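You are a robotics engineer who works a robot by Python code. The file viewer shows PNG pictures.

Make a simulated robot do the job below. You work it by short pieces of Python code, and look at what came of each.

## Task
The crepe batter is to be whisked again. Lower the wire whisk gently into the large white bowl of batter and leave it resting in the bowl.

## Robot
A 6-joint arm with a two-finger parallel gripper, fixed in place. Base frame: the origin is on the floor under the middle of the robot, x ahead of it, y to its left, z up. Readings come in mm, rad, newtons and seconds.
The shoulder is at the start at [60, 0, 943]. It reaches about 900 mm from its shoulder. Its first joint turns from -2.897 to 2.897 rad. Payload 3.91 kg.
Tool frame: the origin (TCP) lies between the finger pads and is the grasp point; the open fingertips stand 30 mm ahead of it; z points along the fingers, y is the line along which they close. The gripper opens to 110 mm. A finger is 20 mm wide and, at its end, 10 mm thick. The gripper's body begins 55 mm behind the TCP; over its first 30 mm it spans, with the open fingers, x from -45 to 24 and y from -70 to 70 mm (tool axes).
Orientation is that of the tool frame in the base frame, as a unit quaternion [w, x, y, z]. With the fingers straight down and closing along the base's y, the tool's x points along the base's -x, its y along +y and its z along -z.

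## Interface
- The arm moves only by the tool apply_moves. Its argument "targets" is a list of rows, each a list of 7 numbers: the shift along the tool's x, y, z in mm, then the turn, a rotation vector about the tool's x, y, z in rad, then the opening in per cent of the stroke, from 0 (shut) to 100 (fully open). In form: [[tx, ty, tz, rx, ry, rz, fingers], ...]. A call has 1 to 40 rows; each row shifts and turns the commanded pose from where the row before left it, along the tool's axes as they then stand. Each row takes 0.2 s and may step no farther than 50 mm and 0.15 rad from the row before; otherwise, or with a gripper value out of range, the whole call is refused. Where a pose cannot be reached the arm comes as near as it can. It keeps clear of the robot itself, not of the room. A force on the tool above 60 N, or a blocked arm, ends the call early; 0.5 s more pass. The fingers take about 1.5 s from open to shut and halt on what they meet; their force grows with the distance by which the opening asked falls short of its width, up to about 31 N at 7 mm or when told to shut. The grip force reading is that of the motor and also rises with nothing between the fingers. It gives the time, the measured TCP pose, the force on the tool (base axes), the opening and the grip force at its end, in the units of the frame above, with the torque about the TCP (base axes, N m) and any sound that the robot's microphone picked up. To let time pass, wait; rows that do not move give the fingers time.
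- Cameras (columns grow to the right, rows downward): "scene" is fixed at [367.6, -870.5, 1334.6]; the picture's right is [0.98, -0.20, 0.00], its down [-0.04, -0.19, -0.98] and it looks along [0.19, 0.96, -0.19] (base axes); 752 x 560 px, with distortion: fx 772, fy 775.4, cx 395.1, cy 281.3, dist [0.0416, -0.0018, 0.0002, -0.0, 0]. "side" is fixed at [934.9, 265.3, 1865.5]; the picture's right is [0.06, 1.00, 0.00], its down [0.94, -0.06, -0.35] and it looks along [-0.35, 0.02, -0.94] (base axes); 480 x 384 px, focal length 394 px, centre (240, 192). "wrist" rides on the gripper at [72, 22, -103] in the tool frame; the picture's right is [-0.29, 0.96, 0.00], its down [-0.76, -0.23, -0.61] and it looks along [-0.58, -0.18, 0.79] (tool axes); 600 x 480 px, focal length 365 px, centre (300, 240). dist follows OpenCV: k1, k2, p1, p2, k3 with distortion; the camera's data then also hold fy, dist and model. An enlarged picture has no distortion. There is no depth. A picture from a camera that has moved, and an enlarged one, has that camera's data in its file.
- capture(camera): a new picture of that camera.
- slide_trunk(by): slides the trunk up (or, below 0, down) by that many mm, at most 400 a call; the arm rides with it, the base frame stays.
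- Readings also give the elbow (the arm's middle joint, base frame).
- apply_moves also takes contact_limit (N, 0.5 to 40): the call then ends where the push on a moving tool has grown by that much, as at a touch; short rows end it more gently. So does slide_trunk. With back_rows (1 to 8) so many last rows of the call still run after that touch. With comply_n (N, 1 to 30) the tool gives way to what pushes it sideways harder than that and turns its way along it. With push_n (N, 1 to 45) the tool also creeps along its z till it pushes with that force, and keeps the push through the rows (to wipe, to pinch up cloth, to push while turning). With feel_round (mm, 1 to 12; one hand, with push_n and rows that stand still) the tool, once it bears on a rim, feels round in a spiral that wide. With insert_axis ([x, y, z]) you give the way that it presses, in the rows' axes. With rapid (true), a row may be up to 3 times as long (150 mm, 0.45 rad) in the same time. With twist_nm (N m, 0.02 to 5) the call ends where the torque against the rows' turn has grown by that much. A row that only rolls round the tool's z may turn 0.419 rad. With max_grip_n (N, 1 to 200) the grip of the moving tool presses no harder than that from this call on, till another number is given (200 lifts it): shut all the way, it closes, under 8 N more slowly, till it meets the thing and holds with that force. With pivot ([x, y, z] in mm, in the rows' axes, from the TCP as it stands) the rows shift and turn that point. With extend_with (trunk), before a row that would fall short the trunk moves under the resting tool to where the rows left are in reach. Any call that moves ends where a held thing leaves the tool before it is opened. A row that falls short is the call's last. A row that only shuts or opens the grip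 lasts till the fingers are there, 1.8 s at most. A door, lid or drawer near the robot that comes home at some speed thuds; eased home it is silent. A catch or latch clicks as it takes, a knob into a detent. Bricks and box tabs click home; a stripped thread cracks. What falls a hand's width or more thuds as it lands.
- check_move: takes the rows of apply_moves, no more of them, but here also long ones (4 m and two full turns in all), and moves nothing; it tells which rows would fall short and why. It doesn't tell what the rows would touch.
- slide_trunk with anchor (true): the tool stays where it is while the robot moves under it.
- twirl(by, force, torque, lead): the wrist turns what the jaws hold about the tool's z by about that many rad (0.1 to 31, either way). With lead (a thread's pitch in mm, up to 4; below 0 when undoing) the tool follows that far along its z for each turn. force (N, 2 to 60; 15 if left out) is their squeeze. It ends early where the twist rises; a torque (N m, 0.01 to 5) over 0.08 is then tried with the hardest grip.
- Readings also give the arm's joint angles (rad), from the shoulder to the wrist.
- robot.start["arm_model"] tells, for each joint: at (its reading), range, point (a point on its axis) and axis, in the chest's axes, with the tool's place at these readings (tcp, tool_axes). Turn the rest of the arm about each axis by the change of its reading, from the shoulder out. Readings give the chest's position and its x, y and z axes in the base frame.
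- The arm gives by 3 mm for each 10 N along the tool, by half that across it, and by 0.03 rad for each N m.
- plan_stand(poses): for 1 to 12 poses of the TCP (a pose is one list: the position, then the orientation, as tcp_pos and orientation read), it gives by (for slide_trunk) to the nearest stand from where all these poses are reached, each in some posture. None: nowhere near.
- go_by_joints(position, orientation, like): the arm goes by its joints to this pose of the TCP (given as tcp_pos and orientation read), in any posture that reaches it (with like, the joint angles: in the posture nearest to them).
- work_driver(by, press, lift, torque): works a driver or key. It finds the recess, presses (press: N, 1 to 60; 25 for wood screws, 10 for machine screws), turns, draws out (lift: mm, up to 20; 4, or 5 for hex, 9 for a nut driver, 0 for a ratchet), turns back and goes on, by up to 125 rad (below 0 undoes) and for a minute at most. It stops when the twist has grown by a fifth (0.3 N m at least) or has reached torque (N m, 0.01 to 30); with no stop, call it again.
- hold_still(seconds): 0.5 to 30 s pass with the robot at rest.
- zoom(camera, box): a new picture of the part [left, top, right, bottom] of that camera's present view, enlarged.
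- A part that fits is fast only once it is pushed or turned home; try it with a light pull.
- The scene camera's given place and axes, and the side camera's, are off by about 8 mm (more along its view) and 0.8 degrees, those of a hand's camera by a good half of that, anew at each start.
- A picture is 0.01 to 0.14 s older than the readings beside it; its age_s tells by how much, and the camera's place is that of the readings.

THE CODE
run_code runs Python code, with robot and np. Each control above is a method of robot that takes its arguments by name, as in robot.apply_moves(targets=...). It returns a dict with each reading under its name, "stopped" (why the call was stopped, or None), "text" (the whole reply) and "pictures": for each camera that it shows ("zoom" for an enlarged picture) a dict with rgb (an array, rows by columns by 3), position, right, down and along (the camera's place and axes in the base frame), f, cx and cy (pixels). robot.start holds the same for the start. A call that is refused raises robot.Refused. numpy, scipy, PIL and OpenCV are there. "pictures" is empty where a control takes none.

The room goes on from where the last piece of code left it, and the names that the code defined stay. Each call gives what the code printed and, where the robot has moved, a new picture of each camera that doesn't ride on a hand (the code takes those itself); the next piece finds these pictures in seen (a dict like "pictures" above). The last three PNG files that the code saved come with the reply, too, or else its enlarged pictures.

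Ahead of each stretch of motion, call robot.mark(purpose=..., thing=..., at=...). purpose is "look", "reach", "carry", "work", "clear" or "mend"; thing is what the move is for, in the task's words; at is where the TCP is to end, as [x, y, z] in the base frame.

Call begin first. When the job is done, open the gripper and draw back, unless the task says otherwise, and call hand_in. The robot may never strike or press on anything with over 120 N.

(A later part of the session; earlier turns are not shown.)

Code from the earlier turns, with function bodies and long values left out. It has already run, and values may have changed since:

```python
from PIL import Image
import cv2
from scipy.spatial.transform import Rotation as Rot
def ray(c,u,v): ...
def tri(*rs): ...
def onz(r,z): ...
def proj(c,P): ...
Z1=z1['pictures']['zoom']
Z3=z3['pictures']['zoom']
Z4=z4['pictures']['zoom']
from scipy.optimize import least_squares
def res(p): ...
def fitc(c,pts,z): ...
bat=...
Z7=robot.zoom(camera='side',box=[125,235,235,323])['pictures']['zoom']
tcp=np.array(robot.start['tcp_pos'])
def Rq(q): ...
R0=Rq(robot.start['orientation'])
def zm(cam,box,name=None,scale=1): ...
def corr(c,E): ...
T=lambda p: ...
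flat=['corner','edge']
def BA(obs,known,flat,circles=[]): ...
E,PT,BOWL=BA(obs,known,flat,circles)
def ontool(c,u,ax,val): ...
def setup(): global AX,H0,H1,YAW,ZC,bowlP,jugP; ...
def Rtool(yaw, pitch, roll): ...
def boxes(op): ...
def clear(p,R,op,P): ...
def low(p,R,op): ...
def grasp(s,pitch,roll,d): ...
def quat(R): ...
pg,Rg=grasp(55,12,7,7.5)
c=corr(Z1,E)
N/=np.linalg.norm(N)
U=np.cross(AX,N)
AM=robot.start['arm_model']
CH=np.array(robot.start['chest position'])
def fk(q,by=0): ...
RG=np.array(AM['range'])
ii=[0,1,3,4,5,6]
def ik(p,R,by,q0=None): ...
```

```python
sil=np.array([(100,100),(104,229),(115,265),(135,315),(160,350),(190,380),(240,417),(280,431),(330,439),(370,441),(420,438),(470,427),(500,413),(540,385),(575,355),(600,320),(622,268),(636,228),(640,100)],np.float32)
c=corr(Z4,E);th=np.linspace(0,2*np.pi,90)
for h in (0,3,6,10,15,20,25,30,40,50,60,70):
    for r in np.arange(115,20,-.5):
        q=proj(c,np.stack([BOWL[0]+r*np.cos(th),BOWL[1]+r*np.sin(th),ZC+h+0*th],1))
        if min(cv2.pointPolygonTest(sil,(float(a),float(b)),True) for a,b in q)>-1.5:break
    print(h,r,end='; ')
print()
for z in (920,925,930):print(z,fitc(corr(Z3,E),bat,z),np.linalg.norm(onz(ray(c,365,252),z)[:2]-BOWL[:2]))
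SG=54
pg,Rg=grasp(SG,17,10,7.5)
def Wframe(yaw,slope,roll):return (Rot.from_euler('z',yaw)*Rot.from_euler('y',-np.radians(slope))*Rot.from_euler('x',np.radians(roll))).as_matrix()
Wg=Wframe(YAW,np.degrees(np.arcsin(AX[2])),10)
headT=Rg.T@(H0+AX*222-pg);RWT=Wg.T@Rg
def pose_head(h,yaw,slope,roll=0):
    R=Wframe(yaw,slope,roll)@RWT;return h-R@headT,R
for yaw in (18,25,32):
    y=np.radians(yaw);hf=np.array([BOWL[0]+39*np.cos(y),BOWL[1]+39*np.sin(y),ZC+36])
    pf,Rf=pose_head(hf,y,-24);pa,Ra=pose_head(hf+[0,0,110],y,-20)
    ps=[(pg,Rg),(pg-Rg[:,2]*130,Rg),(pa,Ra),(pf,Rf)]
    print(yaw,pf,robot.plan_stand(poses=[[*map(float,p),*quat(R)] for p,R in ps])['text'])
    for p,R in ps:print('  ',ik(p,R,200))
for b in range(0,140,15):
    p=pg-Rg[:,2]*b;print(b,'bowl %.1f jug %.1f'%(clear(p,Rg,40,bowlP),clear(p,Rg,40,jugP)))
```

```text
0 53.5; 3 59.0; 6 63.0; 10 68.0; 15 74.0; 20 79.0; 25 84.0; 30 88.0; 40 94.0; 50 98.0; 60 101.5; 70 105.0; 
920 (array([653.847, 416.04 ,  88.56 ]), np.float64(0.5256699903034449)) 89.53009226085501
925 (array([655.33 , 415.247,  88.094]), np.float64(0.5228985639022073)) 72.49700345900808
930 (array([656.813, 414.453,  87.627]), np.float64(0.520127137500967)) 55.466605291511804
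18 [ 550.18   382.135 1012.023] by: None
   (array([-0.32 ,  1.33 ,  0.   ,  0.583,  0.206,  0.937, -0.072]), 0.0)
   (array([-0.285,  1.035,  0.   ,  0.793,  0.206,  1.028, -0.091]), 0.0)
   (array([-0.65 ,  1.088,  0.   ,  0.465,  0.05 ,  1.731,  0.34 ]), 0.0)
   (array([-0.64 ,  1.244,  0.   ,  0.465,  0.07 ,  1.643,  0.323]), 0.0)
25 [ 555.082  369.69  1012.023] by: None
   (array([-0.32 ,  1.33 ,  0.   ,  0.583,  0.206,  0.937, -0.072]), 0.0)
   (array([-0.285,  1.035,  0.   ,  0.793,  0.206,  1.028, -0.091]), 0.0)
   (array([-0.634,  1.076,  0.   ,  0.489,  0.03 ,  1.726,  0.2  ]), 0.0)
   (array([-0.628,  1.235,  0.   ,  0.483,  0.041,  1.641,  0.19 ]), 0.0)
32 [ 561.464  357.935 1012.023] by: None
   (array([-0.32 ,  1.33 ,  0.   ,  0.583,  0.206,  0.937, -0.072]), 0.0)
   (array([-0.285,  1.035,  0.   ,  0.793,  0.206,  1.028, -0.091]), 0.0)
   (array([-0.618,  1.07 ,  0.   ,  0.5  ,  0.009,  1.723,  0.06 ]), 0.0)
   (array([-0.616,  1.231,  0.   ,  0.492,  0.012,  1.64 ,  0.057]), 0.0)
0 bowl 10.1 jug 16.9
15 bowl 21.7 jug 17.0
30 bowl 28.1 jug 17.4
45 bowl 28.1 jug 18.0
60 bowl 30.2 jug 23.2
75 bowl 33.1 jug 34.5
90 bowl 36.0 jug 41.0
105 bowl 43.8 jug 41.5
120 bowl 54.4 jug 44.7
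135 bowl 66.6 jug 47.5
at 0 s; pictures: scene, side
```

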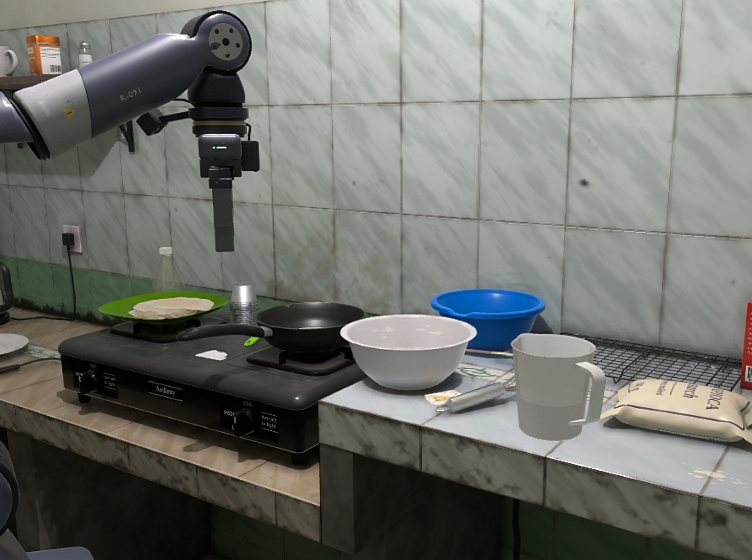

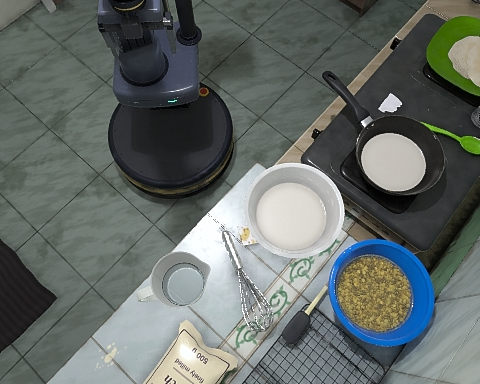

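```python
def rel(p0,Ra,p1,Rb,g):return [*map(float,Ra.T@(p1-p0)),*map(float,Rot.from_matrix(Ra.T@Rb).as_rotvec()),float(g)]
for pitch in (14,16,18,20):
    p,R=grasp(54,pitch,10,7.5);print(pitch,ik(p,R,0)[0][3],robot.check_move(targets=[rel(tcp,R0,p,R,40)])['text'])
for SG,pitch,roll in ((56,19,10.5),(58,20,11),(60,22,11)):
  pg,Rg=grasp(SG,pitch,roll,7.5)
  Wg=Wframe(YAW,np.degrees(np.arcsin(AX[2])),roll)
  headT=Rg.T@(H0+AX*222-pg);RWT=Wg.T@Rg
  print(SG,pitch,roll,'bowl %.1f jug %.1f counter %.1f'%(clear(pg,Rg,38,bowlP),clear(pg,Rg,38,jugP),low(pg,Rg,38)))
  for yaw in (18,32):
    y=np.radians(yaw);hf=np.array([BOWL[0]+39*np.cos(y),BOWL[1]+39*np.sin(y),ZC+36])
    pf,Rf=pose_head(hf,y,-24);pa,Ra=pose_head(hf+[0,0,85],y,-18)
    ps=[(pg,Rg),(pg-Rg[:,2]*130,Rg),(pa,Ra),(pf,Rf)]
    print('  ',yaw,pf,robot.plan_stand(poses=[[*map(float,p),*quat(R)] for p,R in ps])['text'],[ik(p,R,200)[0][3].round(2).item() for p,R in ps])
```

```text
14 0.23954750233078406 every row is in reach
16 0.33874907536748344 every row is in reach
18 0.4218050610718715 every row is in reach
20 0.49469975764060825 every row is in reach
56 19 10.5 bowl 10.3 jug 17.0 counter 2.4
   18 [ 551.186  382.461 1011.368] by: 200.0 [0.62, 0.85, 0.64, 0.51]
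   32 [ 562.361  358.495 1011.368] by: 200.0 [0.62, 0.85, 0.67, 0.54]
58 20 11 bowl 10.6 jug 16.3 counter 2.2
   18 [ 552.556  382.907 1010.624] by: 200.0 [0.64, 0.88, 0.65, 0.53]
   32 [ 563.583  359.259 1010.624] by: 200.0 [0.64, 0.88, 0.69, 0.56]
60 22 11 bowl 10.1 jug 17.0 counter 2.2
   18 [ 553.555  383.231 1009.928] by: 200.0 [0.67, 0.93, 0.69, 0.58]
   32 [ 564.474  359.816 1009.928] by: 200.0 [0.67, 0.93, 0.73, 0.6]
at 0 s; pictures: scene, side
```

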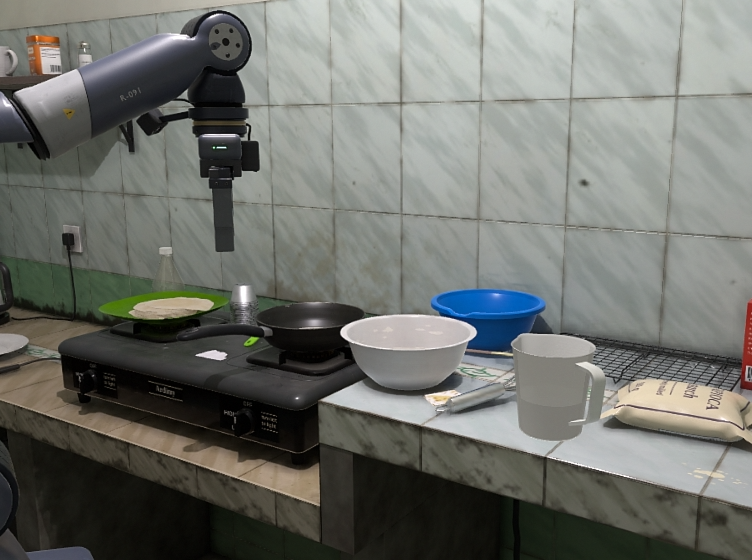

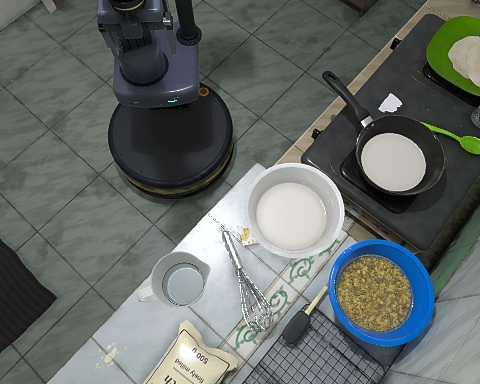

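```python
from scipy.spatial.transform import Slerp
SG,PITCH,ROLL=58,18,9
pg,Rg=grasp(SG,PITCH,ROLL,7.5)
print('bowl %.1f jug %.1f counter %.1f'%(clear(pg,Rg,38,bowlP),clear(pg,Rg,38,jugP),low(pg,Rg,38)))
ppre=pg-Rg[:,2]*90
def ease(n):t=np.arange(1,n+1)/n;return t*t*(3-2*t)
def slerp(Ra,Rb,t):return Ra@Rot.from_rotvec(Rot.from_matrix(Ra.T@Rb).as_rotvec()*t).as_matrix()
def bez(P,t):
    P=[np.array(p,float) for p in P]
    while len(P)>1:P=[a+(b-a)*t for a,b in zip(P[:-1],P[1:])]
    return P[0]
def rows_of(p,R,path):
    rows=[]
    for q,Q,g in path:rows.append(rel(p,R,q,Q,g));p,R=q,Q
    return rows
def cur(r):return np.array(r['tcp_pos'],float),Rq(r['orientation'])
robot.mark(purpose='reach',thing='wire whisk',at=[float(v) for v in pg])
r=robot.slide_trunk(by=190,anchor=True);print(r['text'])
p,R=cur(r)
path=[(bez([p,p+(ppre-p)*[.5,.5,.2],ppre-Rg[:,2]*90,ppre],t),slerp(R,Rg,t),100-(100-35)*min(1,(i+1)/12)) for i,t in enumerate(ease(16))]
rows=rows_of(p,R,path)
ck=robot.check_move(targets=rows)['text'];print(ck,max(np.linalg.norm(x[:3]) for x in rows),min(min(clear(q,Q,g*1.1,bowlP),clear(q,Q,g*1.1,jugP)) for q,Q,g in path))
if r['stopped'] is None and 'every row' in ck:
    r=robot.apply_moves(targets=rows);print(r['text'])
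    p,R=cur(r);print(p-ppre,Rot.from_matrix(Rg.T@R).as_rotvec())
    W1=robot.capture(camera='wrist')['pictures']['wrist'];W1['cam']='wrist'
    Image.fromarray(W1['rgb']).resize((1200,960),Image.LANCZOS).save('w1.png')
```

```text
bowl 8.0 jug 16.6 counter 3.4
time: 3.4
tcp_pos: [353.7, 103.1, 1216.3]
orientation: [-0.001, 0.0, 1.0, -0.001]
ft_force: [0.2, 0.6, -0.2]
torque: [-0.02, 0.04, 0.04]
grip_width: 110.1
grip_force: 0.1
joint angles: [-0.335, 0.035, 0.0, 1.676, 0.0, 1.431, 0.335]
elbow: [43.9, -7.0, 1497.0]
trunk travel left (down, up): [-573.0, 17.0]
chest position: [0.7, -0.2, 1132.6]
chest axes: [[1.0, 0.0, -0.0002], [0.0, 1.0, -0.0006], [0.0002, 0.0006, 1.0]]
every row is in reach 45.54384621510897 35.08688763049006
time: 7.6
tcp_pos: [707.1, 235.9, 1012.3]
orientation: [0.141, -0.145, 0.974, 0.101]
ft_force: [0.0, 0.4, 0.8]
torque: [0.0, 0.01, 0.03]
grip_width: 38.1
grip_force: 0.0
joint angles: [-0.302, 1.094, 0.0, 0.754, 0.188, 0.986, -0.075]
elbow: [359.1, 92.3, 1324.7]
joints allow a turn about the tool's z of: [2.967, -2.793]
trunk travel left (down, up): [-573.0, 17.0]
chest position: [1.2, 0.8, 1132.0]
chest axes: [[1.0, 0.0, -0.0012], [0.0, 1.0, -0.0009], [0.0012, 0.0009, 1.0]]
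[-0.471 -0.118  2.878] [-0.001  0.003 -0.002]
at 8 s; pictures: scene, side, w1.png
```

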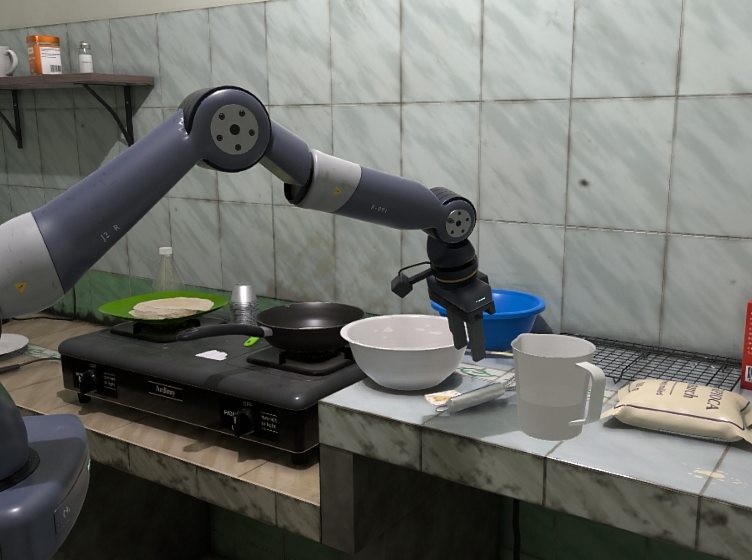

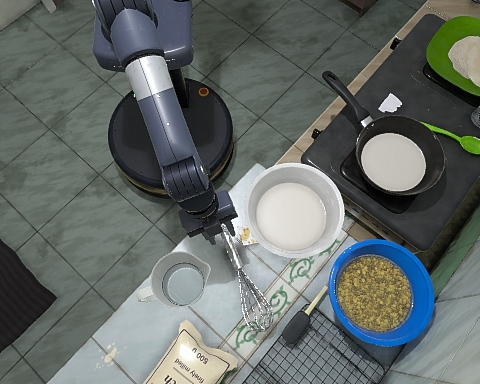

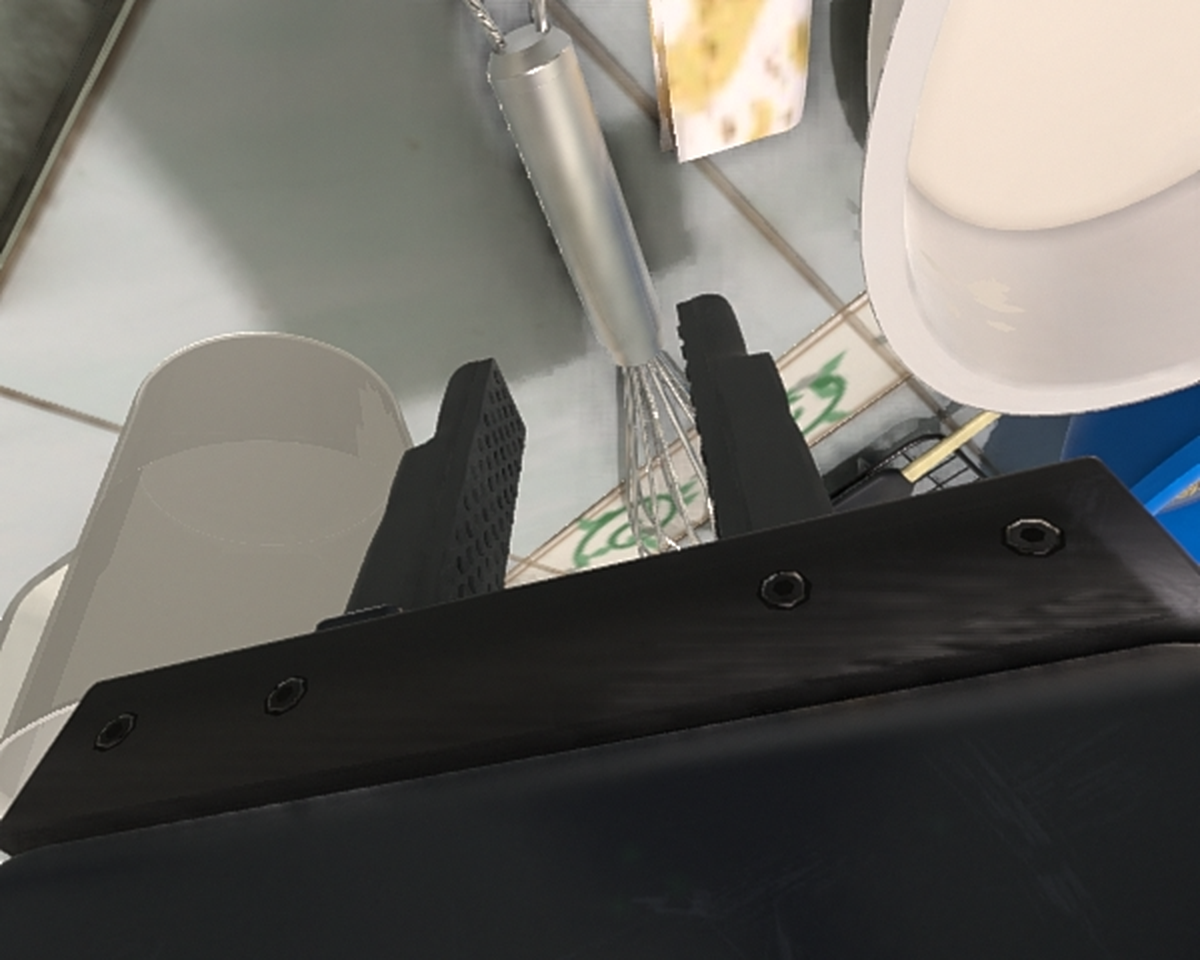

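```python
p1,R1=cur(r)
def draw(c,lines,E_=None,col=(255,0,0)):
    im=np.ascontiguousarray(c['rgb']).copy();cc=corr(c,E if E_ is None else E_)
    for L in lines:
        q=proj(cc,np.array(L))
        if len(q)==1:cv2.circle(im,tuple(np.round(q[0]).astype(int).tolist()),2,col,-1)
        else:cv2.polylines(im,[np.round(q*16).astype(np.int32)],False,col,1,cv2.LINE_AA,4)
    return im
def tips(p,R,op):
    return [[p+R@np.array([x,s*y,30])] for s in(-1,1) for x in(-10,10) for y in (op/2,op/2+10)]
A1=zm('scene',[415,310,555,415]);A2=zm('side',[180,205,280,285],None,2)
W1b=dict(W1);W1b['rgb']=np.array(Image.open('w1.png'));
for k in('f','cx','cy'):W1b[k]=W1[k]*2
th=np.linspace(0,2*np.pi,200)
rimL=np.stack([BOWL[0]+BOWL[3]*np.cos(th),BOWL[1]+BOWL[3]*np.sin(th),BOWL[2]+0*th],1)
L=tips(p1,R1,38.1)+[[H0,H1]]
Image.fromarray(draw(A1,L)).resize((1504,1128),Image.LANCZOS).save('a1.png');Image.fromarray(draw(A2,L)).save('a2.png')
cc=corr(W1b,E);vis=rimL[(rimL-cc['position'])@cc['along']>50]
Image.fromarray(draw(W1b,L+[[v] for v in vis])).save('a3.png')
```

```text
at 8 s; pictures: a1.png, a2.png, a3.png
```

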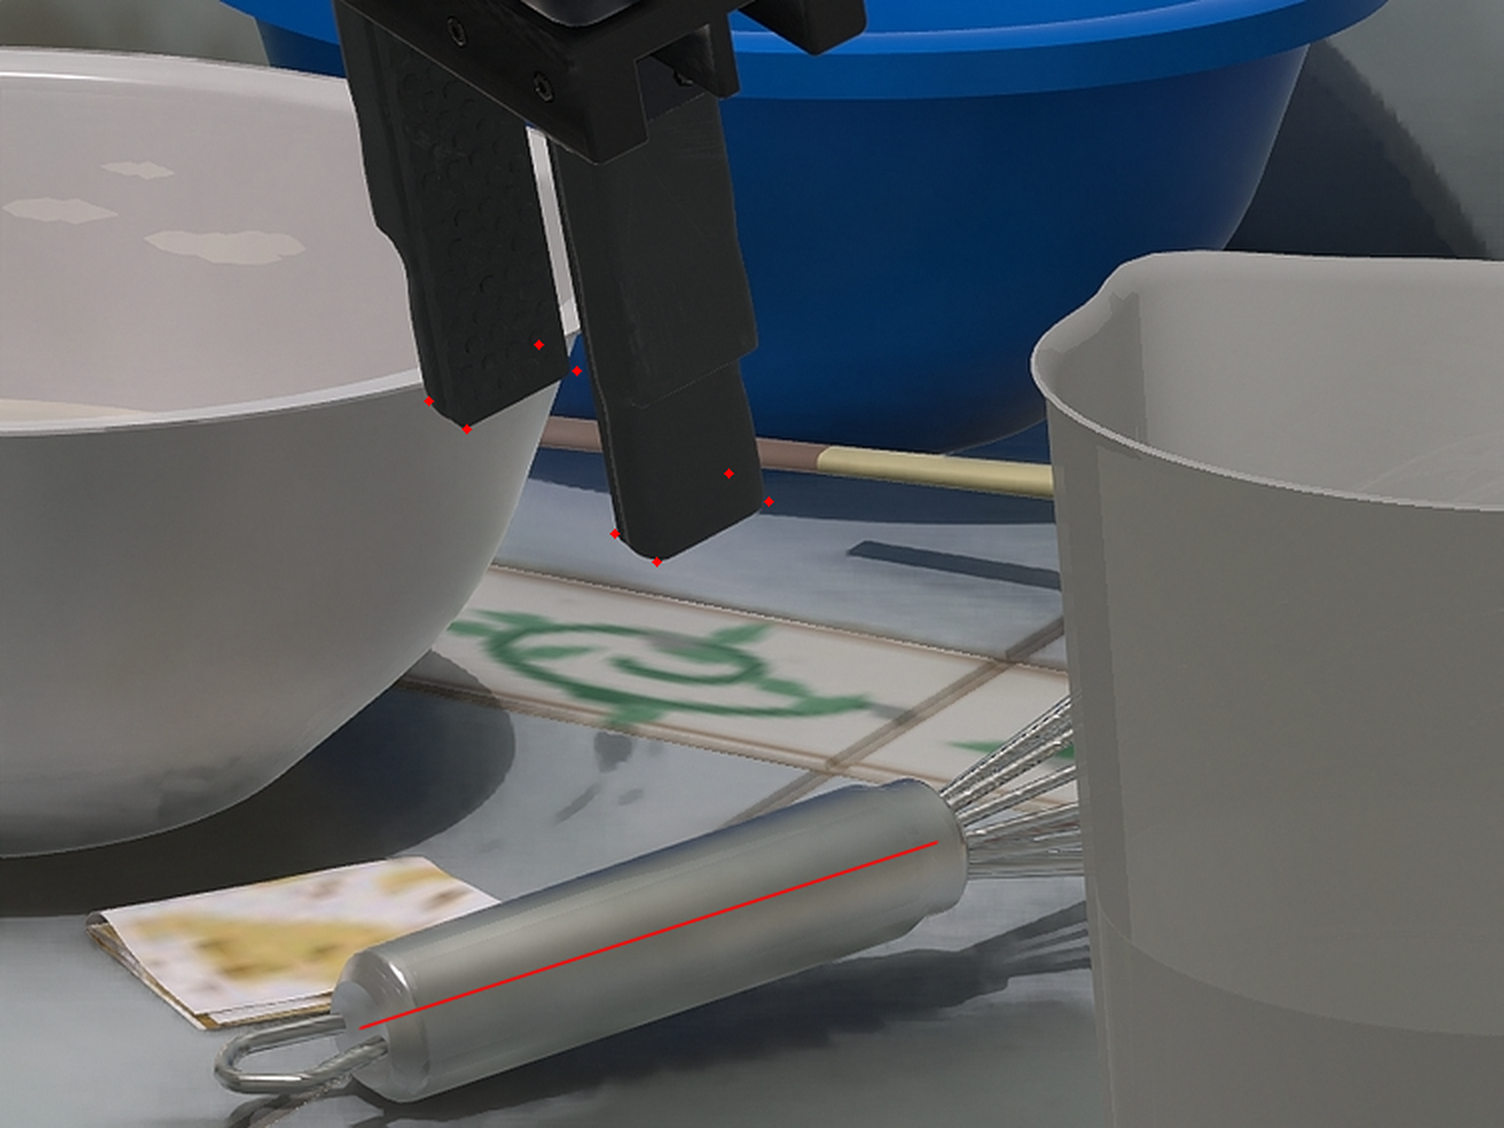

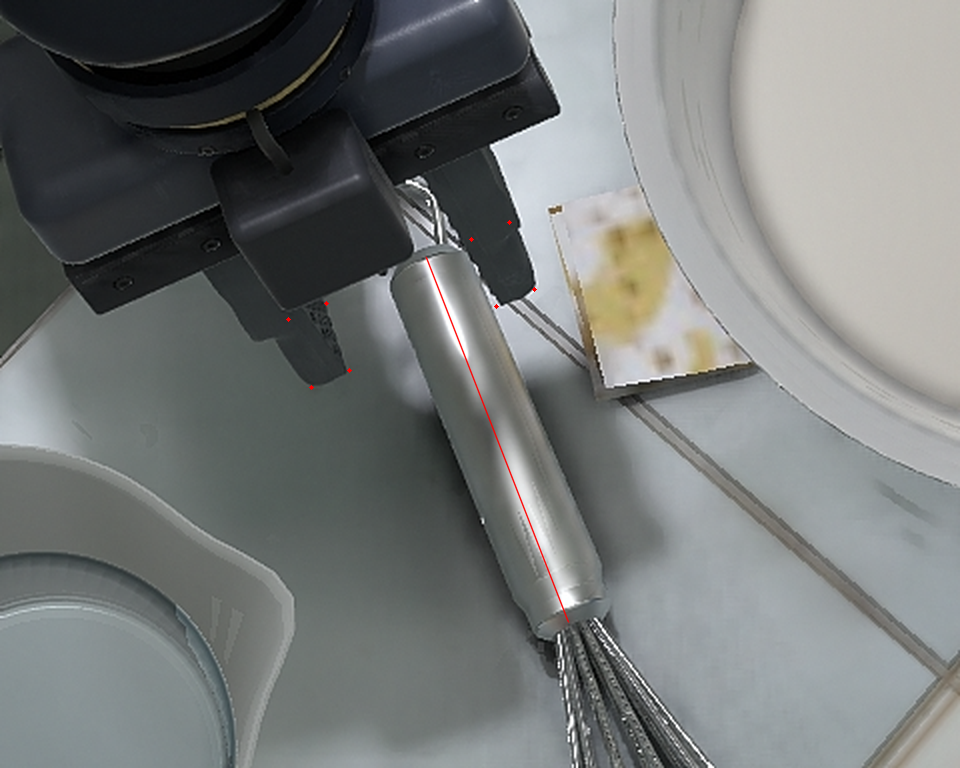

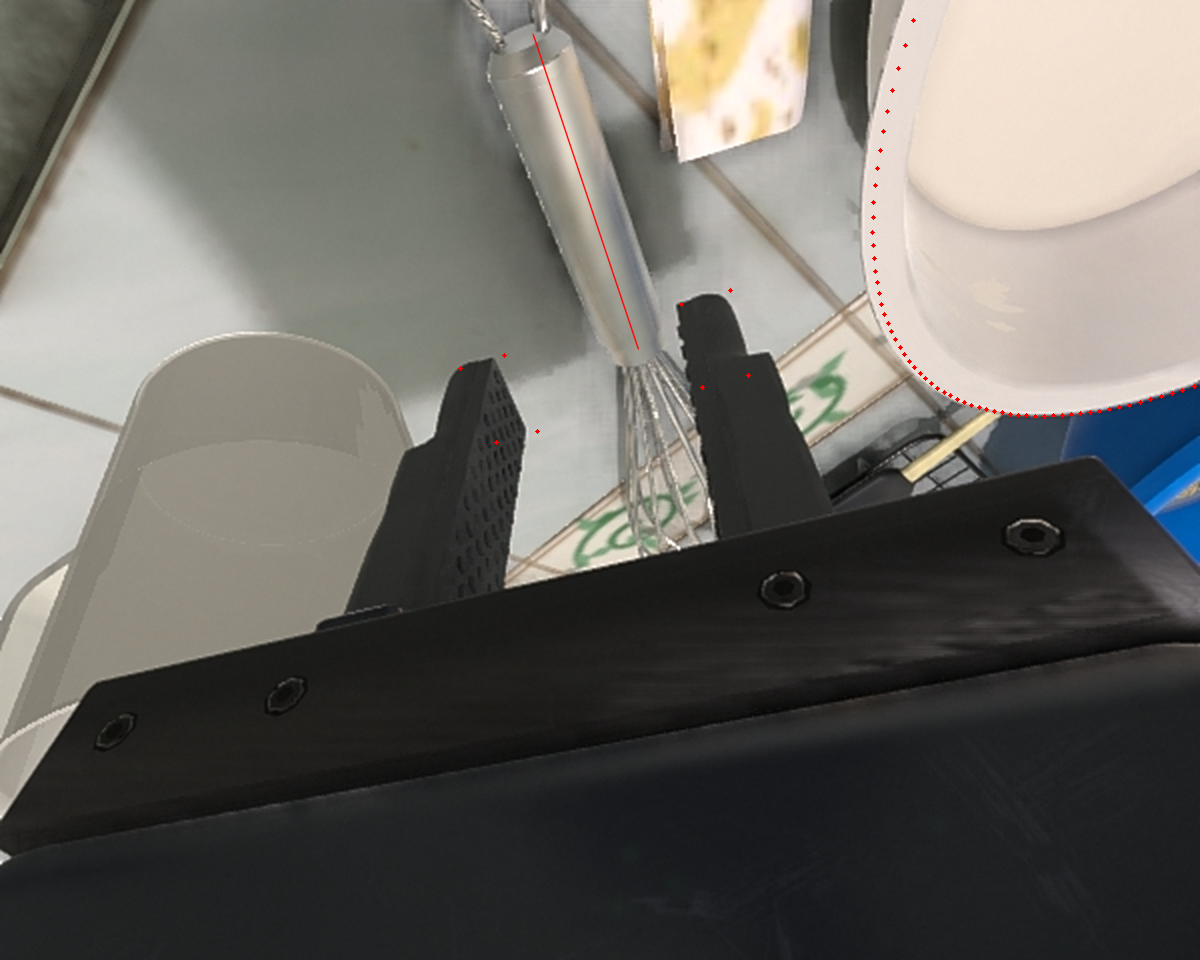

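```python
PT['hfront']=PT['hfront']+[-.3,.9,0];PT['hend']=PT['hend']+[0,-.3,0];setup()
pg,Rg=grasp(SG,PITCH,ROLL,8)
print(np.degrees(YAW),'bowl %.1f jug %.1f counter %.1f'%(clear(pg,Rg,38,bowlP),clear(pg,Rg,38,jugP),low(pg,Rg,38)))
robot.mark(purpose='reach',thing='wire whisk',at=[float(v) for v in pg])
p,R=cur(r);pm=pg-Rg[:,2]*16
r=robot.apply_moves(targets=rows_of(p,R,[(p+(pm-p)*t,slerp(R,Rg,t),35) for t in ease(6)]));p,R=cur(r);print(r['stopped'],p-pm,r['ft_force'])
if r['stopped'] is None:
    r=robot.apply_moves(targets=rows_of(p,R,[(p+(pg-p)*t,slerp(R,Rg,t),35) for t in (.3,.6,.85,1)]),contact_limit=4);print(r['text'])
p,R=cur(r);print(p-pg,Rot.from_matrix(Rg.T@R).as_rotvec())
def wr(name):
    c=robot.capture(camera='wrist')['pictures']['wrist'];c['cam']='wrist';Image.fromarray(c['rgb']).save(name);return c
W2=wr('w2.png');B1=zm('scene',[405,315,555,427],'b1.png');B2=zm('side',[180,205,280,285],'b2.png',2)
```

```text
18.021397788698827 bowl 8.0 jug 16.5 counter 2.9
None [1.731 1.039 0.244] [-0.1, -1.0, -1.2]
time: 10.3
tcp_pos: [729.1, 257.8, 924.0]
orientation: [0.145, -0.15, 0.972, 0.103]
ft_force: [-0.3, 0.3, 0.5]
torque: [0.01, 0.0, -0.04]
grip_width: 38.1
grip_force: 0.0
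joint angles: [-0.323, 1.306, 0.0, 0.604, 0.195, 0.916, -0.079]
elbow: [389.3, 108.3, 1256.1]
joints allow a turn about the tool's z of: [2.967, -2.793]
trunk travel left (down, up): [-573.0, 17.0]
chest position: [1.3, 0.9, 1132.0]
chest axes: [[1.0, 0.0, -0.0013], [0.0, 1.0, -0.001], [0.0013, 0.001, 1.0]]
[-0.796 -0.01  -0.43 ] [-0.002 -0.007 -0.001]
at 10 s; pictures: scene, side, w2.png, b1.png, b2.png
```

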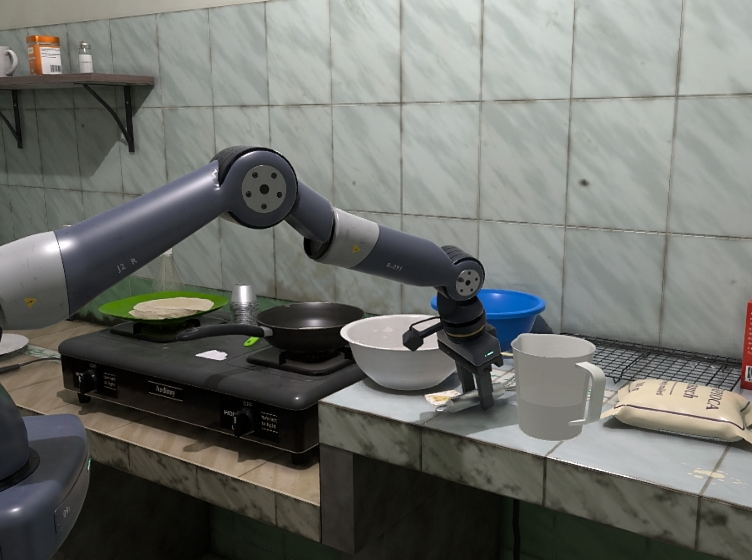

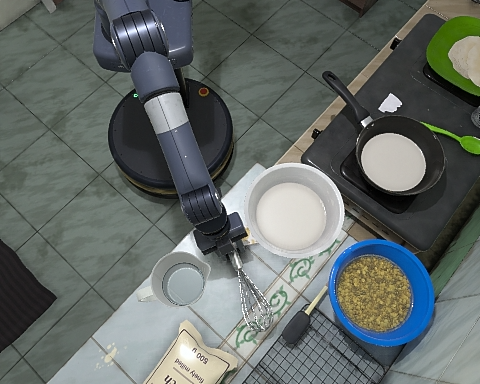

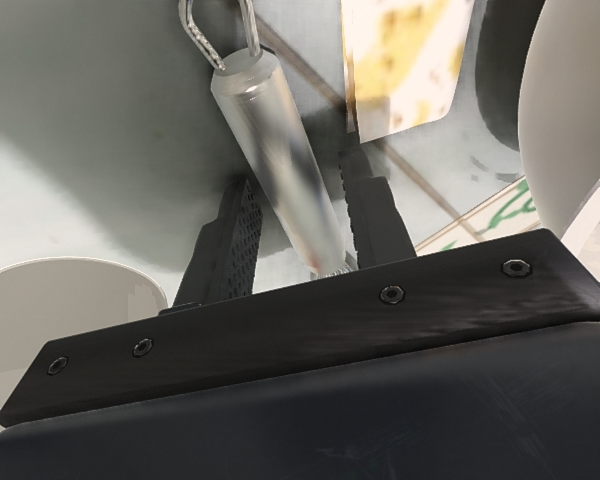

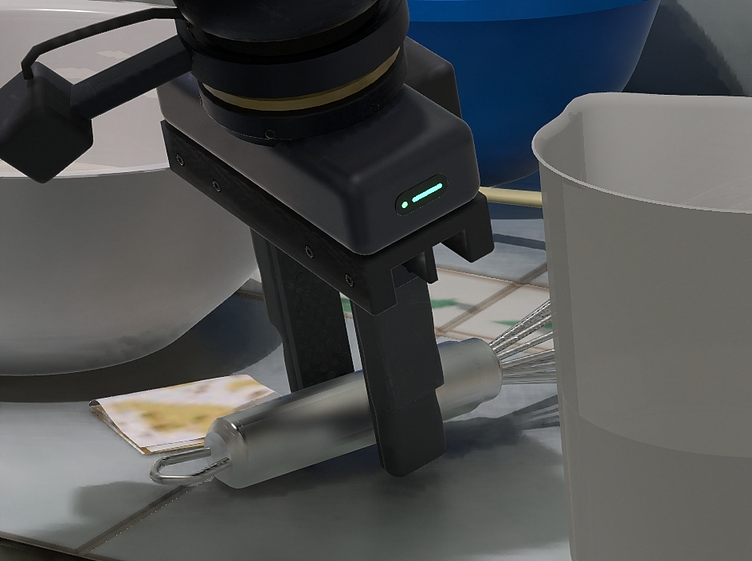

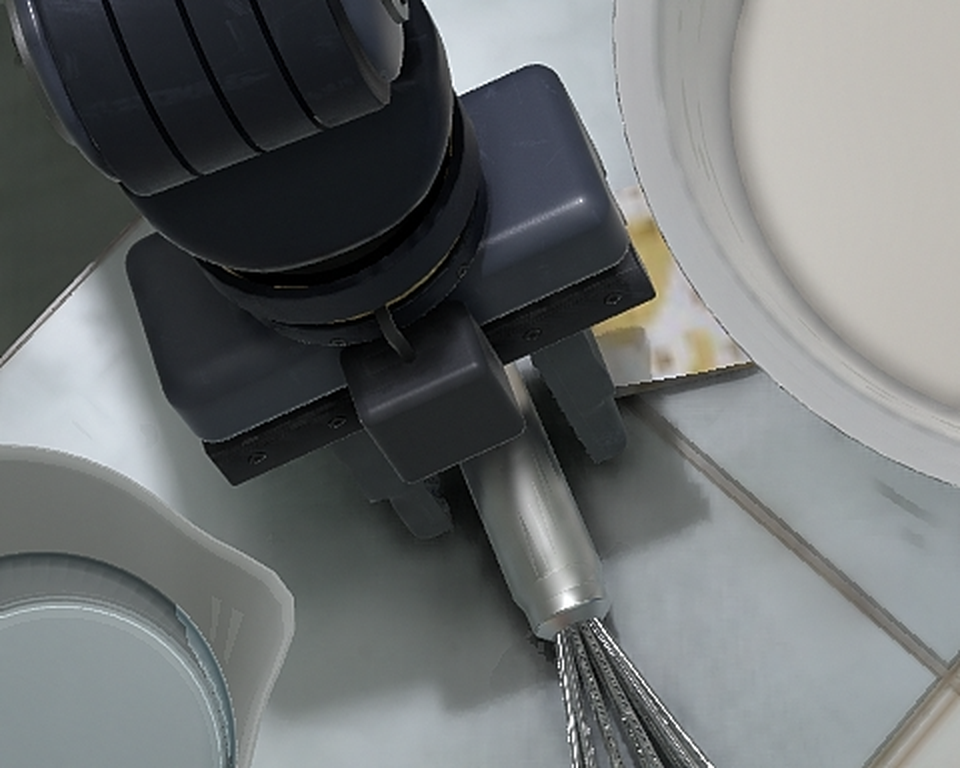

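```python
r=robot.apply_moves(targets=[[0,0,0,0,0,0,0]]);print(r['text'])
p,R=cur(r);pG,RGr=p.copy(),R.copy()
W3=robot.capture(camera='wrist')['pictures']['wrist'];W3['cam']='wrist'
if r['stopped'] is None and 17<r['grip_width']<28:
    pl=p+np.array([-42,-8,122])
    robot.mark(purpose='carry',thing='wire whisk',at=[float(v) for v in pl])
    path=[(bez([p,p-R[:,2]*65,pl],t),R,0) for t in ease(8)]
    print([(round(clear(q,Q,24,bowlP)),round(clear(q,Q,24,jugP))) for q,Q,g in path])
    r=robot.apply_moves(targets=rows_of(p,R,path));print(r['text'])
W4=wr('w4.png');Image.fromarray(np.hstack([W3['rgb'],W4['rgb']])).save('w4.png')
C1=zm('scene',[400,245,590,387],'c1.png');C2=zm('side',[160,205,320,333],'c2.png',2)
```

```text
time: 11.1
tcp_pos: [728.8, 258.1, 923.8]
orientation: [0.144, -0.147, 0.973, 0.103]
ft_force: [0.0, 0.2, 0.8]
mean force: [0.05, -0.22, 0.12]
torque: [-0.03, 0.08, -0.02]
grip_width: 22.5
grip_force: 30.9
joint angles: [-0.323, 1.306, 0.0, 0.604, 0.19, 0.916, -0.07]
elbow: [389.3, 108.3, 1256.1]
joints allow a turn about the tool's z of: [2.967, -2.793]
trunk travel left (down, up): [-573.0, 17.0]
chest position: [1.3, 0.9, 1132.0]
chest axes: [[1.0, 0.0, -0.0013], [0.0, 1.0, -0.001], [0.0013, 0.001, 1.0]]
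[(10, 18), (23, 19), (32, 22), (31, 32), (29, 52), (35, 66), (44, 73), (48, 76)]
time: 13.1
tcp_pos: [687.3, 250.2, 1047.1]
orientation: [0.144, -0.147, 0.973, 0.102]
ft_force: [-0.3, -1.2, -0.4]
torque: [0.02, 0.01, 0.0]
grip_width: 22.4
grip_force: 31.2
joint angles: [-0.333, 1.004, 0.0, 0.822, 0.176, 0.998, -0.04]
elbow: [337.2, 95.7, 1354.0]
joints allow a turn about the tool's z of: [2.967, -2.967]
trunk travel left (down, up): [-573.0, 17.0]
chest position: [1.2, 0.9, 1131.9]
chest axes: [[1.0, 0.0, -0.0012], [0.0, 1.0, -0.001], [0.0012, 0.001, 1.0]]
at 13 s; pictures: scene, side, w4.png, c1.png, c2.png
```

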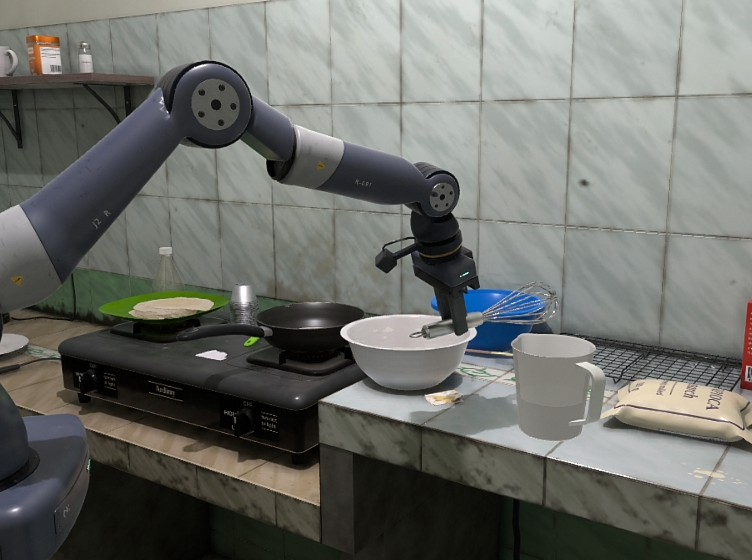

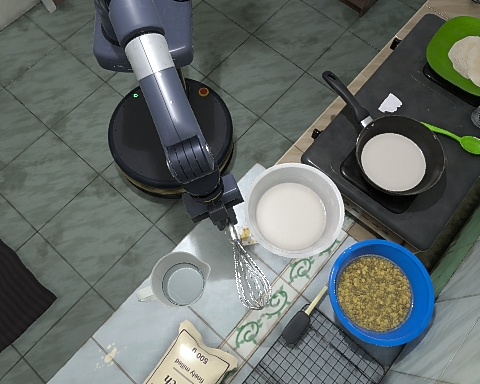

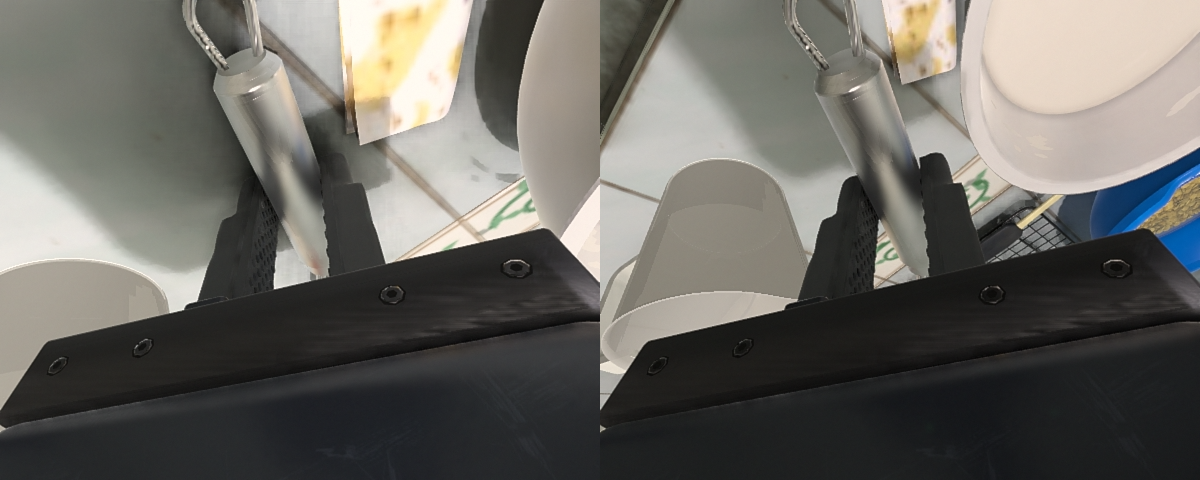

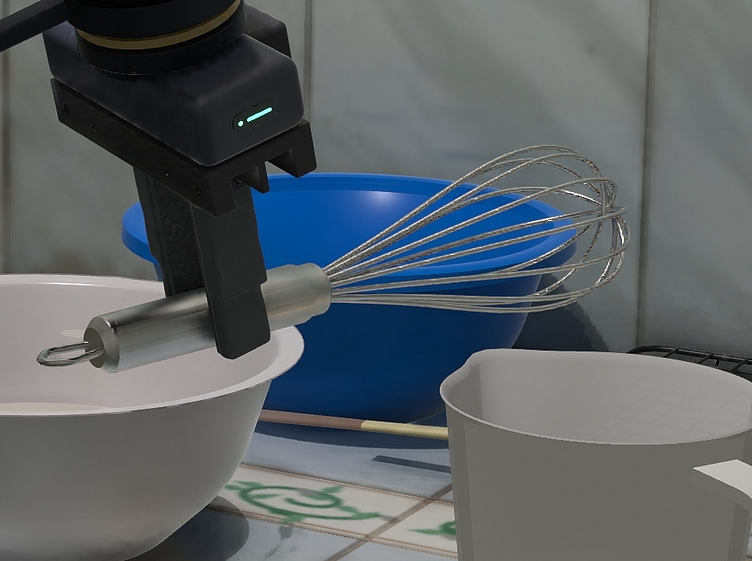

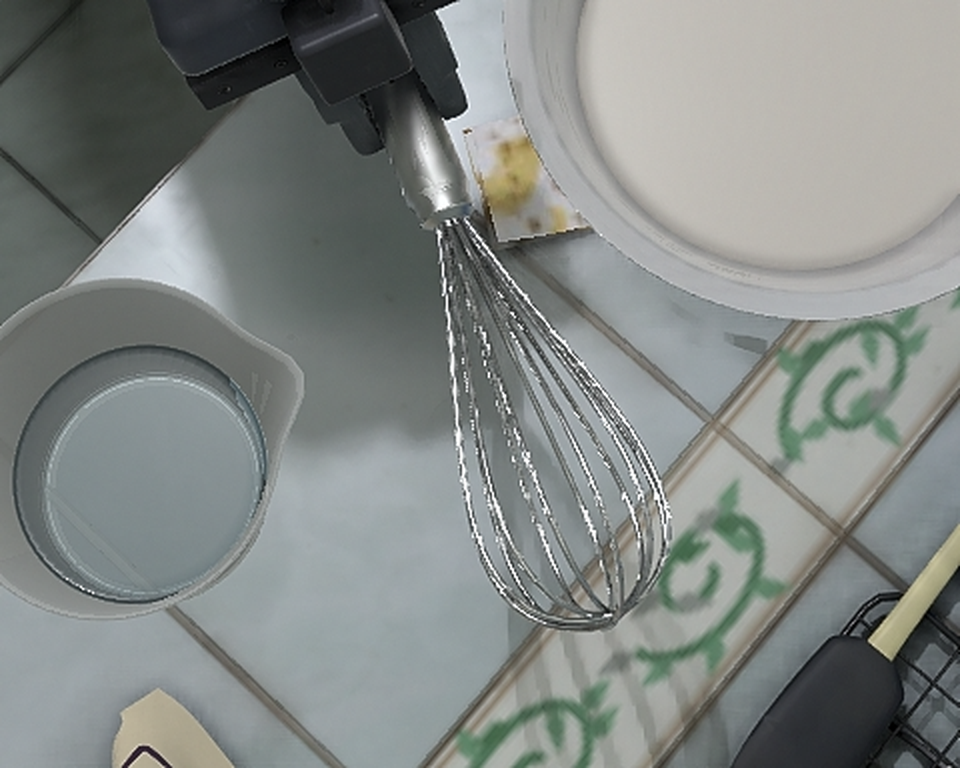

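```python
p,R=cur(r);c1=corr(C1,E);c2=corr(C2,E)
tipP,e1=tri(ray(c1,622,214),ray(c2,613,621));fr,e2=tri(ray(c1,322,288),ray(c2,449,221))
he=p+R@(RGr.T@(H0-pG));print(tipP,e1,fr,e2,he,proj(c1,he),p+R@(RGr.T@(H1-pG)))
ax=(tipP-he)/np.linalg.norm(tipP-he);print('len',np.linalg.norm(tipP-he),'yaw',np.degrees(np.arctan2(ax[1],ax[0])),'slope',np.degrees(np.arcsin(ax[2])),'front off',np.cross(fr-he,ax))
def sr(c,u):
    o,d=ray(c,*u);n=np.cross(ax,d);n/=np.linalg.norm(n);x=np.linalg.solve(np.stack([ax,-d,n],1),o-he);return round(x[0],1).item(),round(x[2],1).item()
print([sr(c1,u) for u in [(400,221),(460,179),(500,156),(540,145),(575,150),(600,170),(616,188),(630,238),(620,268),(595,291),(560,307),(520,311),(460,309),(400,305)]])
print([sr(c2,u) for u in [(445,340),(456,450),(465,530),(480,585),(510,617),(560,630),(600,629),(645,600),(668,555),(668,510),(645,450),(600,385),(540,308)]])
print('handle',[sr(c1,u) for u in [(130,307),(140,366),(275,265),(285,327),(200,351)]])
in3=np.array([(127,370),(140,285),(190,190),(270,122),(345,92),(420,83),(520,96),(620,142),(705,228),(750,330),(755,400)])/2
in4=np.array([(98,190),(135,153),(200,133),(280,122),(370,119),(470,124),(550,136),(615,158),(643,187)])
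for z in (971,973,975):print(z,fitc(corr(Z3,E),in3,z),fitc(corr(Z4,E),in4,z))
W4r=np.array([(978,8),(966,50),(961,100),(972,145),(1000,178),(1050,193),(1100,186),(1150,165),(1195,137)])-[600,0]
print(fitc(corr(W4,E),W4r,BOWL[2]),[np.linalg.norm(onz(ray(corr(W4,E),*u),BOWL[2])[:2]-BOWL[:2]).round(1).item() for u in W4r])
```

```text
[ 884.118  315.22  1043.397] [2.3, 2.3] [ 739.479  269.595 1030.409] [0.4, 0.4] [ 638.913  237.309 1021.379] [[ 95.375 344.953]] [ 738.133  269.578 1031.653]
len 258.22511461417974 yaw 17.62691230792122 slope 4.8913412257472135 front off [ 0.028  0.001 -0.316]
[(150.5, 18.5), (184.2, 29.4), (206.5, 34.8), (227.8, 35.5), (245.0, 30.0), (255.4, 19.4), (261.3, 10.4), (261.6, -11.5), (252.1, -22.6), (236.1, -29.2), (216.4, -31.9), (196.4, -29.2), (167.9, -22.1), (140.2, -14.4)]
[(145.8, -16.4), (183.4, -26.8), (210.0, -33.7), (229.0, -35.6), (242.5, -30.1), (252.6, -16.1), (257.3, -3.5), (254.4, 14.1), (243.8, 27.1), (230.1, 32.9), (208.5, 33.7), (181.8, 28.0), (148.2, 18.9)]
handle [(18.8, 11.0), (16.7, -12.0), (87.4, 13.3), (84.7, -11.4), (44.3, -12.2)]
971 (array([654.283, 416.953, 109.504]), np.float64(0.31345570672116685)) (array([656.463, 426.596, 109.35 ]), np.float64(0.8109070578496592))
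973 (array([654.909, 416.616, 109.26 ]), np.float64(0.3127571004449591)) (array([654.873, 419.428, 108.744]), np.float64(0.8064142350060559))
975 (array([655.535, 416.278, 109.016]), np.float64(0.312058494168711)) (array([653.283, 412.261, 108.139]), np.float64(0.8019214121624939))
(array([663.684, 400.042, 103.955]), np.float64(0.7475596632123555)) [118.5, 120.3, 122.1, 121.9, 120.4, 117.1, 112.7, 105.9, 98.8]
at 13 s; pictures: none, as the robot has not moved
```

```python
from scipy.optimize import brentq
prof=np.array([(0,3),(52,3),(58,5.5),(62,8),(66.5,11.5),(72.5,16.5),(77.5,21.5),(82.5,26),(86,31),(92,40.5),(96,50),(99.5,60),(103,70),(106.5,80),(109,87.8),(119.5,90)])
wp=np.array([(104,5),(146,17),(183,27.5),(208,33),(222,34),(232,33),(243,28.5),(253,18.5),(258,7),(259,0)])
wp=np.vstack([np.linspace(a,b,12) for a,b in zip(wp[:-1],wp[1:])])
def headh(off,a):
    x=off+(wp[:,0]-222)*np.cos(a)-wp[:,1]*np.sin(a);z=-(wp[:,0]-222)*np.sin(a)-wp[:,1]*np.cos(a)
    return (np.interp(abs(x),*prof.T)-z).max()
def rest(off):
    g=lambda a:(off+109)*np.sin(a)-(87.8-headh(off,a))*np.cos(a)-12
    a=brentq(g,.05,.9);h=headh(off,a);return a,h,222-((off+109)*np.cos(a)+(87.8-h)*np.sin(a))
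for off in range(25,66,5):
    a,h,s=rest(off);print(off,'slope %.1f head h %.1f contact s %.1f'%(np.degrees(a),h,s),[round(float(h+(222-sc)*np.sin(a)),1) for sc in (75,90,110,130)])
Wn=Wframe(np.radians(17.5),5.4,ROLL)
headT=R.T@(he+Wn[:,0]*222-p);RWT=Wn.T@R;heT=R.T@(he-p);axT=R.T@Wn[:,0]
print(headT,heT,axT)
```

```text
25 slope 25.3 head h 37.7 contact s 79.5 [100.6, 94.1, 85.6, 77.1]
30 slope 24.5 head h 37.6 contact s 74.7 [98.6, 92.4, 84.1, 75.8]
35 slope 23.8 head h 37.5 contact s 70.0 [96.8, 90.7, 82.7, 74.6]
40 slope 23.0 head h 37.4 contact s 65.2 [95.0, 89.1, 81.3, 73.5]
45 slope 21.3 head h 40.5 contact s 61.4 [94.0, 88.6, 81.3, 74.0]
50 slope 19.3 head h 44.9 contact s 57.7 [93.4, 88.5, 81.9, 75.2]
55 slope 16.9 head h 50.4 contact s 54.2 [93.2, 88.9, 83.0, 77.2]
60 slope 13.7 head h 59.0 contact s 51.0 [93.8, 90.2, 85.5, 80.7]
65 slope 9.0 head h 72.4 contact s 47.7 [95.4, 93.1, 89.9, 86.8]
[-160.896   -1.87    58.095] [55.581 -0.813  8.898] [-0.975 -0.005  0.222]
at 13 s; pictures: none, as the robot has not moved
```

```python
YF=np.radians(20);dF=np.array([np.cos(YF),np.sin(YF),0]);BC=np.array([654.6,416.2,ZC])
hf=BC+dF*40+[0,0,37.4];pf,Rf=pose_head(hf,YF,-23.4)
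pa=pf+[0,0,45]-dF*2
th=np.linspace(0,2*np.pi,180);pr=np.vstack([np.linspace(a,b,4) for a,b in zip(prof[1:-1],prof[2:])])
bowlI=np.vstack([np.stack([BC[0]+a*np.cos(th),BC[1]+a*np.sin(th),ZC+h+0*th],1) for a,h in pr])
wprof=np.vstack([np.linspace((-24,8),(104,12.5),60),wp])
from scipy.spatial import cKDTree
wt=cKDTree(wprof)
def wclear(p,R,P):
    o=p+R@heT;a=R@axT;s=(P-o)@a;rr=np.linalg.norm(P-o-np.outer(s,a),axis=1)
    d=wt.query(np.stack([s,rr],1))[0];ins=rr<np.interp(s,*wprof.T,left=0,right=0);return np.where(ins,-d,d).min()
p,R=cur(r)
path=[(bez([p,p+(pa-p)*.5+[0,0,22],pa+[0,0,50],pa],t),slerp(R,Rf,t**1.3),0) for t in ease(14)]
print([(round(wclear(q,Q,bowlI)),round(wclear(q,Q,jugP)),round(clear(q,Q,24,bowlP)),round(q[2])) for q,Q,g in path])
rows=rows_of(p,R,path);ck=robot.check_move(targets=rows+[rel(pa,Rf,pf,Rf,0)])['text'];print(ck,pf)
if 'every row' in ck and min(wclear(q,Q,bowlI) for q,Q,g in path)>18:
    robot.mark(purpose='carry',thing='wire whisk',at=[float(v) for v in pf])
    r=robot.apply_moves(targets=rows);print(r['text']);p,R=cur(r);print(p-pa,Rot.from_matrix(Rf.T@R).as_rotvec())
    def views():
        global V1,V2,V3
        p,R=cur(r);L=[[p+R@heT],[p+R@headT],[p+R@(heT+axT*259)]]
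        V1=zm('scene',[280,250,490,407]);V2=zm('side',[215,125,385,261],None,2);V3=robot.capture(camera='wrist')['pictures']['wrist'];V3['cam']='wrist'
        Image.fromarray(draw(V1,L)).save('v1.png');Image.fromarray(draw(V2,L)).save('v2.png')
        cc=corr(V3,E);vis=rimL[(rimL-cc['position'])@cc['along']>50]
        Image.fromarray(draw(V3,L+[[v] for v in vis[::3]])).save('v3.png')
    views()
```

```text
[(57, 57, 49, 1048), (54, 65, 49, 1051), (52, 78, 52, 1056), (48, 95, 56, 1063), (41, 113, 60, 1069), (35, 132, 66, 1075), (33, 152, 71, 1079), (31, 169, 73, 1081), (30, 183, 73, 1080), (29, 193, 69, 1076), (29, 199, 62, 1069), (30, 202, 55, 1062), (29, 203, 50, 1057), (29, 203, 48, 1055)]
every row is in reach [ 553.25   380.419 1009.832]
time: 16.3
tcp_pos: [552.2, 378.8, 1055.3]
orientation: [-0.092, -0.175, 0.98, -0.012]
ft_force: [-0.6, -0.1, -1.2]
torque: [-0.01, 0.0, 0.07]
grip_width: 22.4
grip_force: 31.0
joint angles: [-0.635, 1.152, 0.0, 0.48, 0.059, 1.682, 0.283]
elbow: [322.6, 188.0, 1309.6]
joints allow a turn about the tool's z of: [2.618, -3.142]
trunk travel left (down, up): [-573.0, 17.0]
chest position: [1.5, 1.7, 1132.1]
chest axes: [[1.0, 0.0, -0.001], [0.0, 1.0, -0.0015], [0.001, 0.0015, 1.0]]
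[ 0.83  -0.935  0.468] [-0.006  0.001 -0.001]
at 16 s; pictures: scene, side, v1.png, v2.png, v3.png
```

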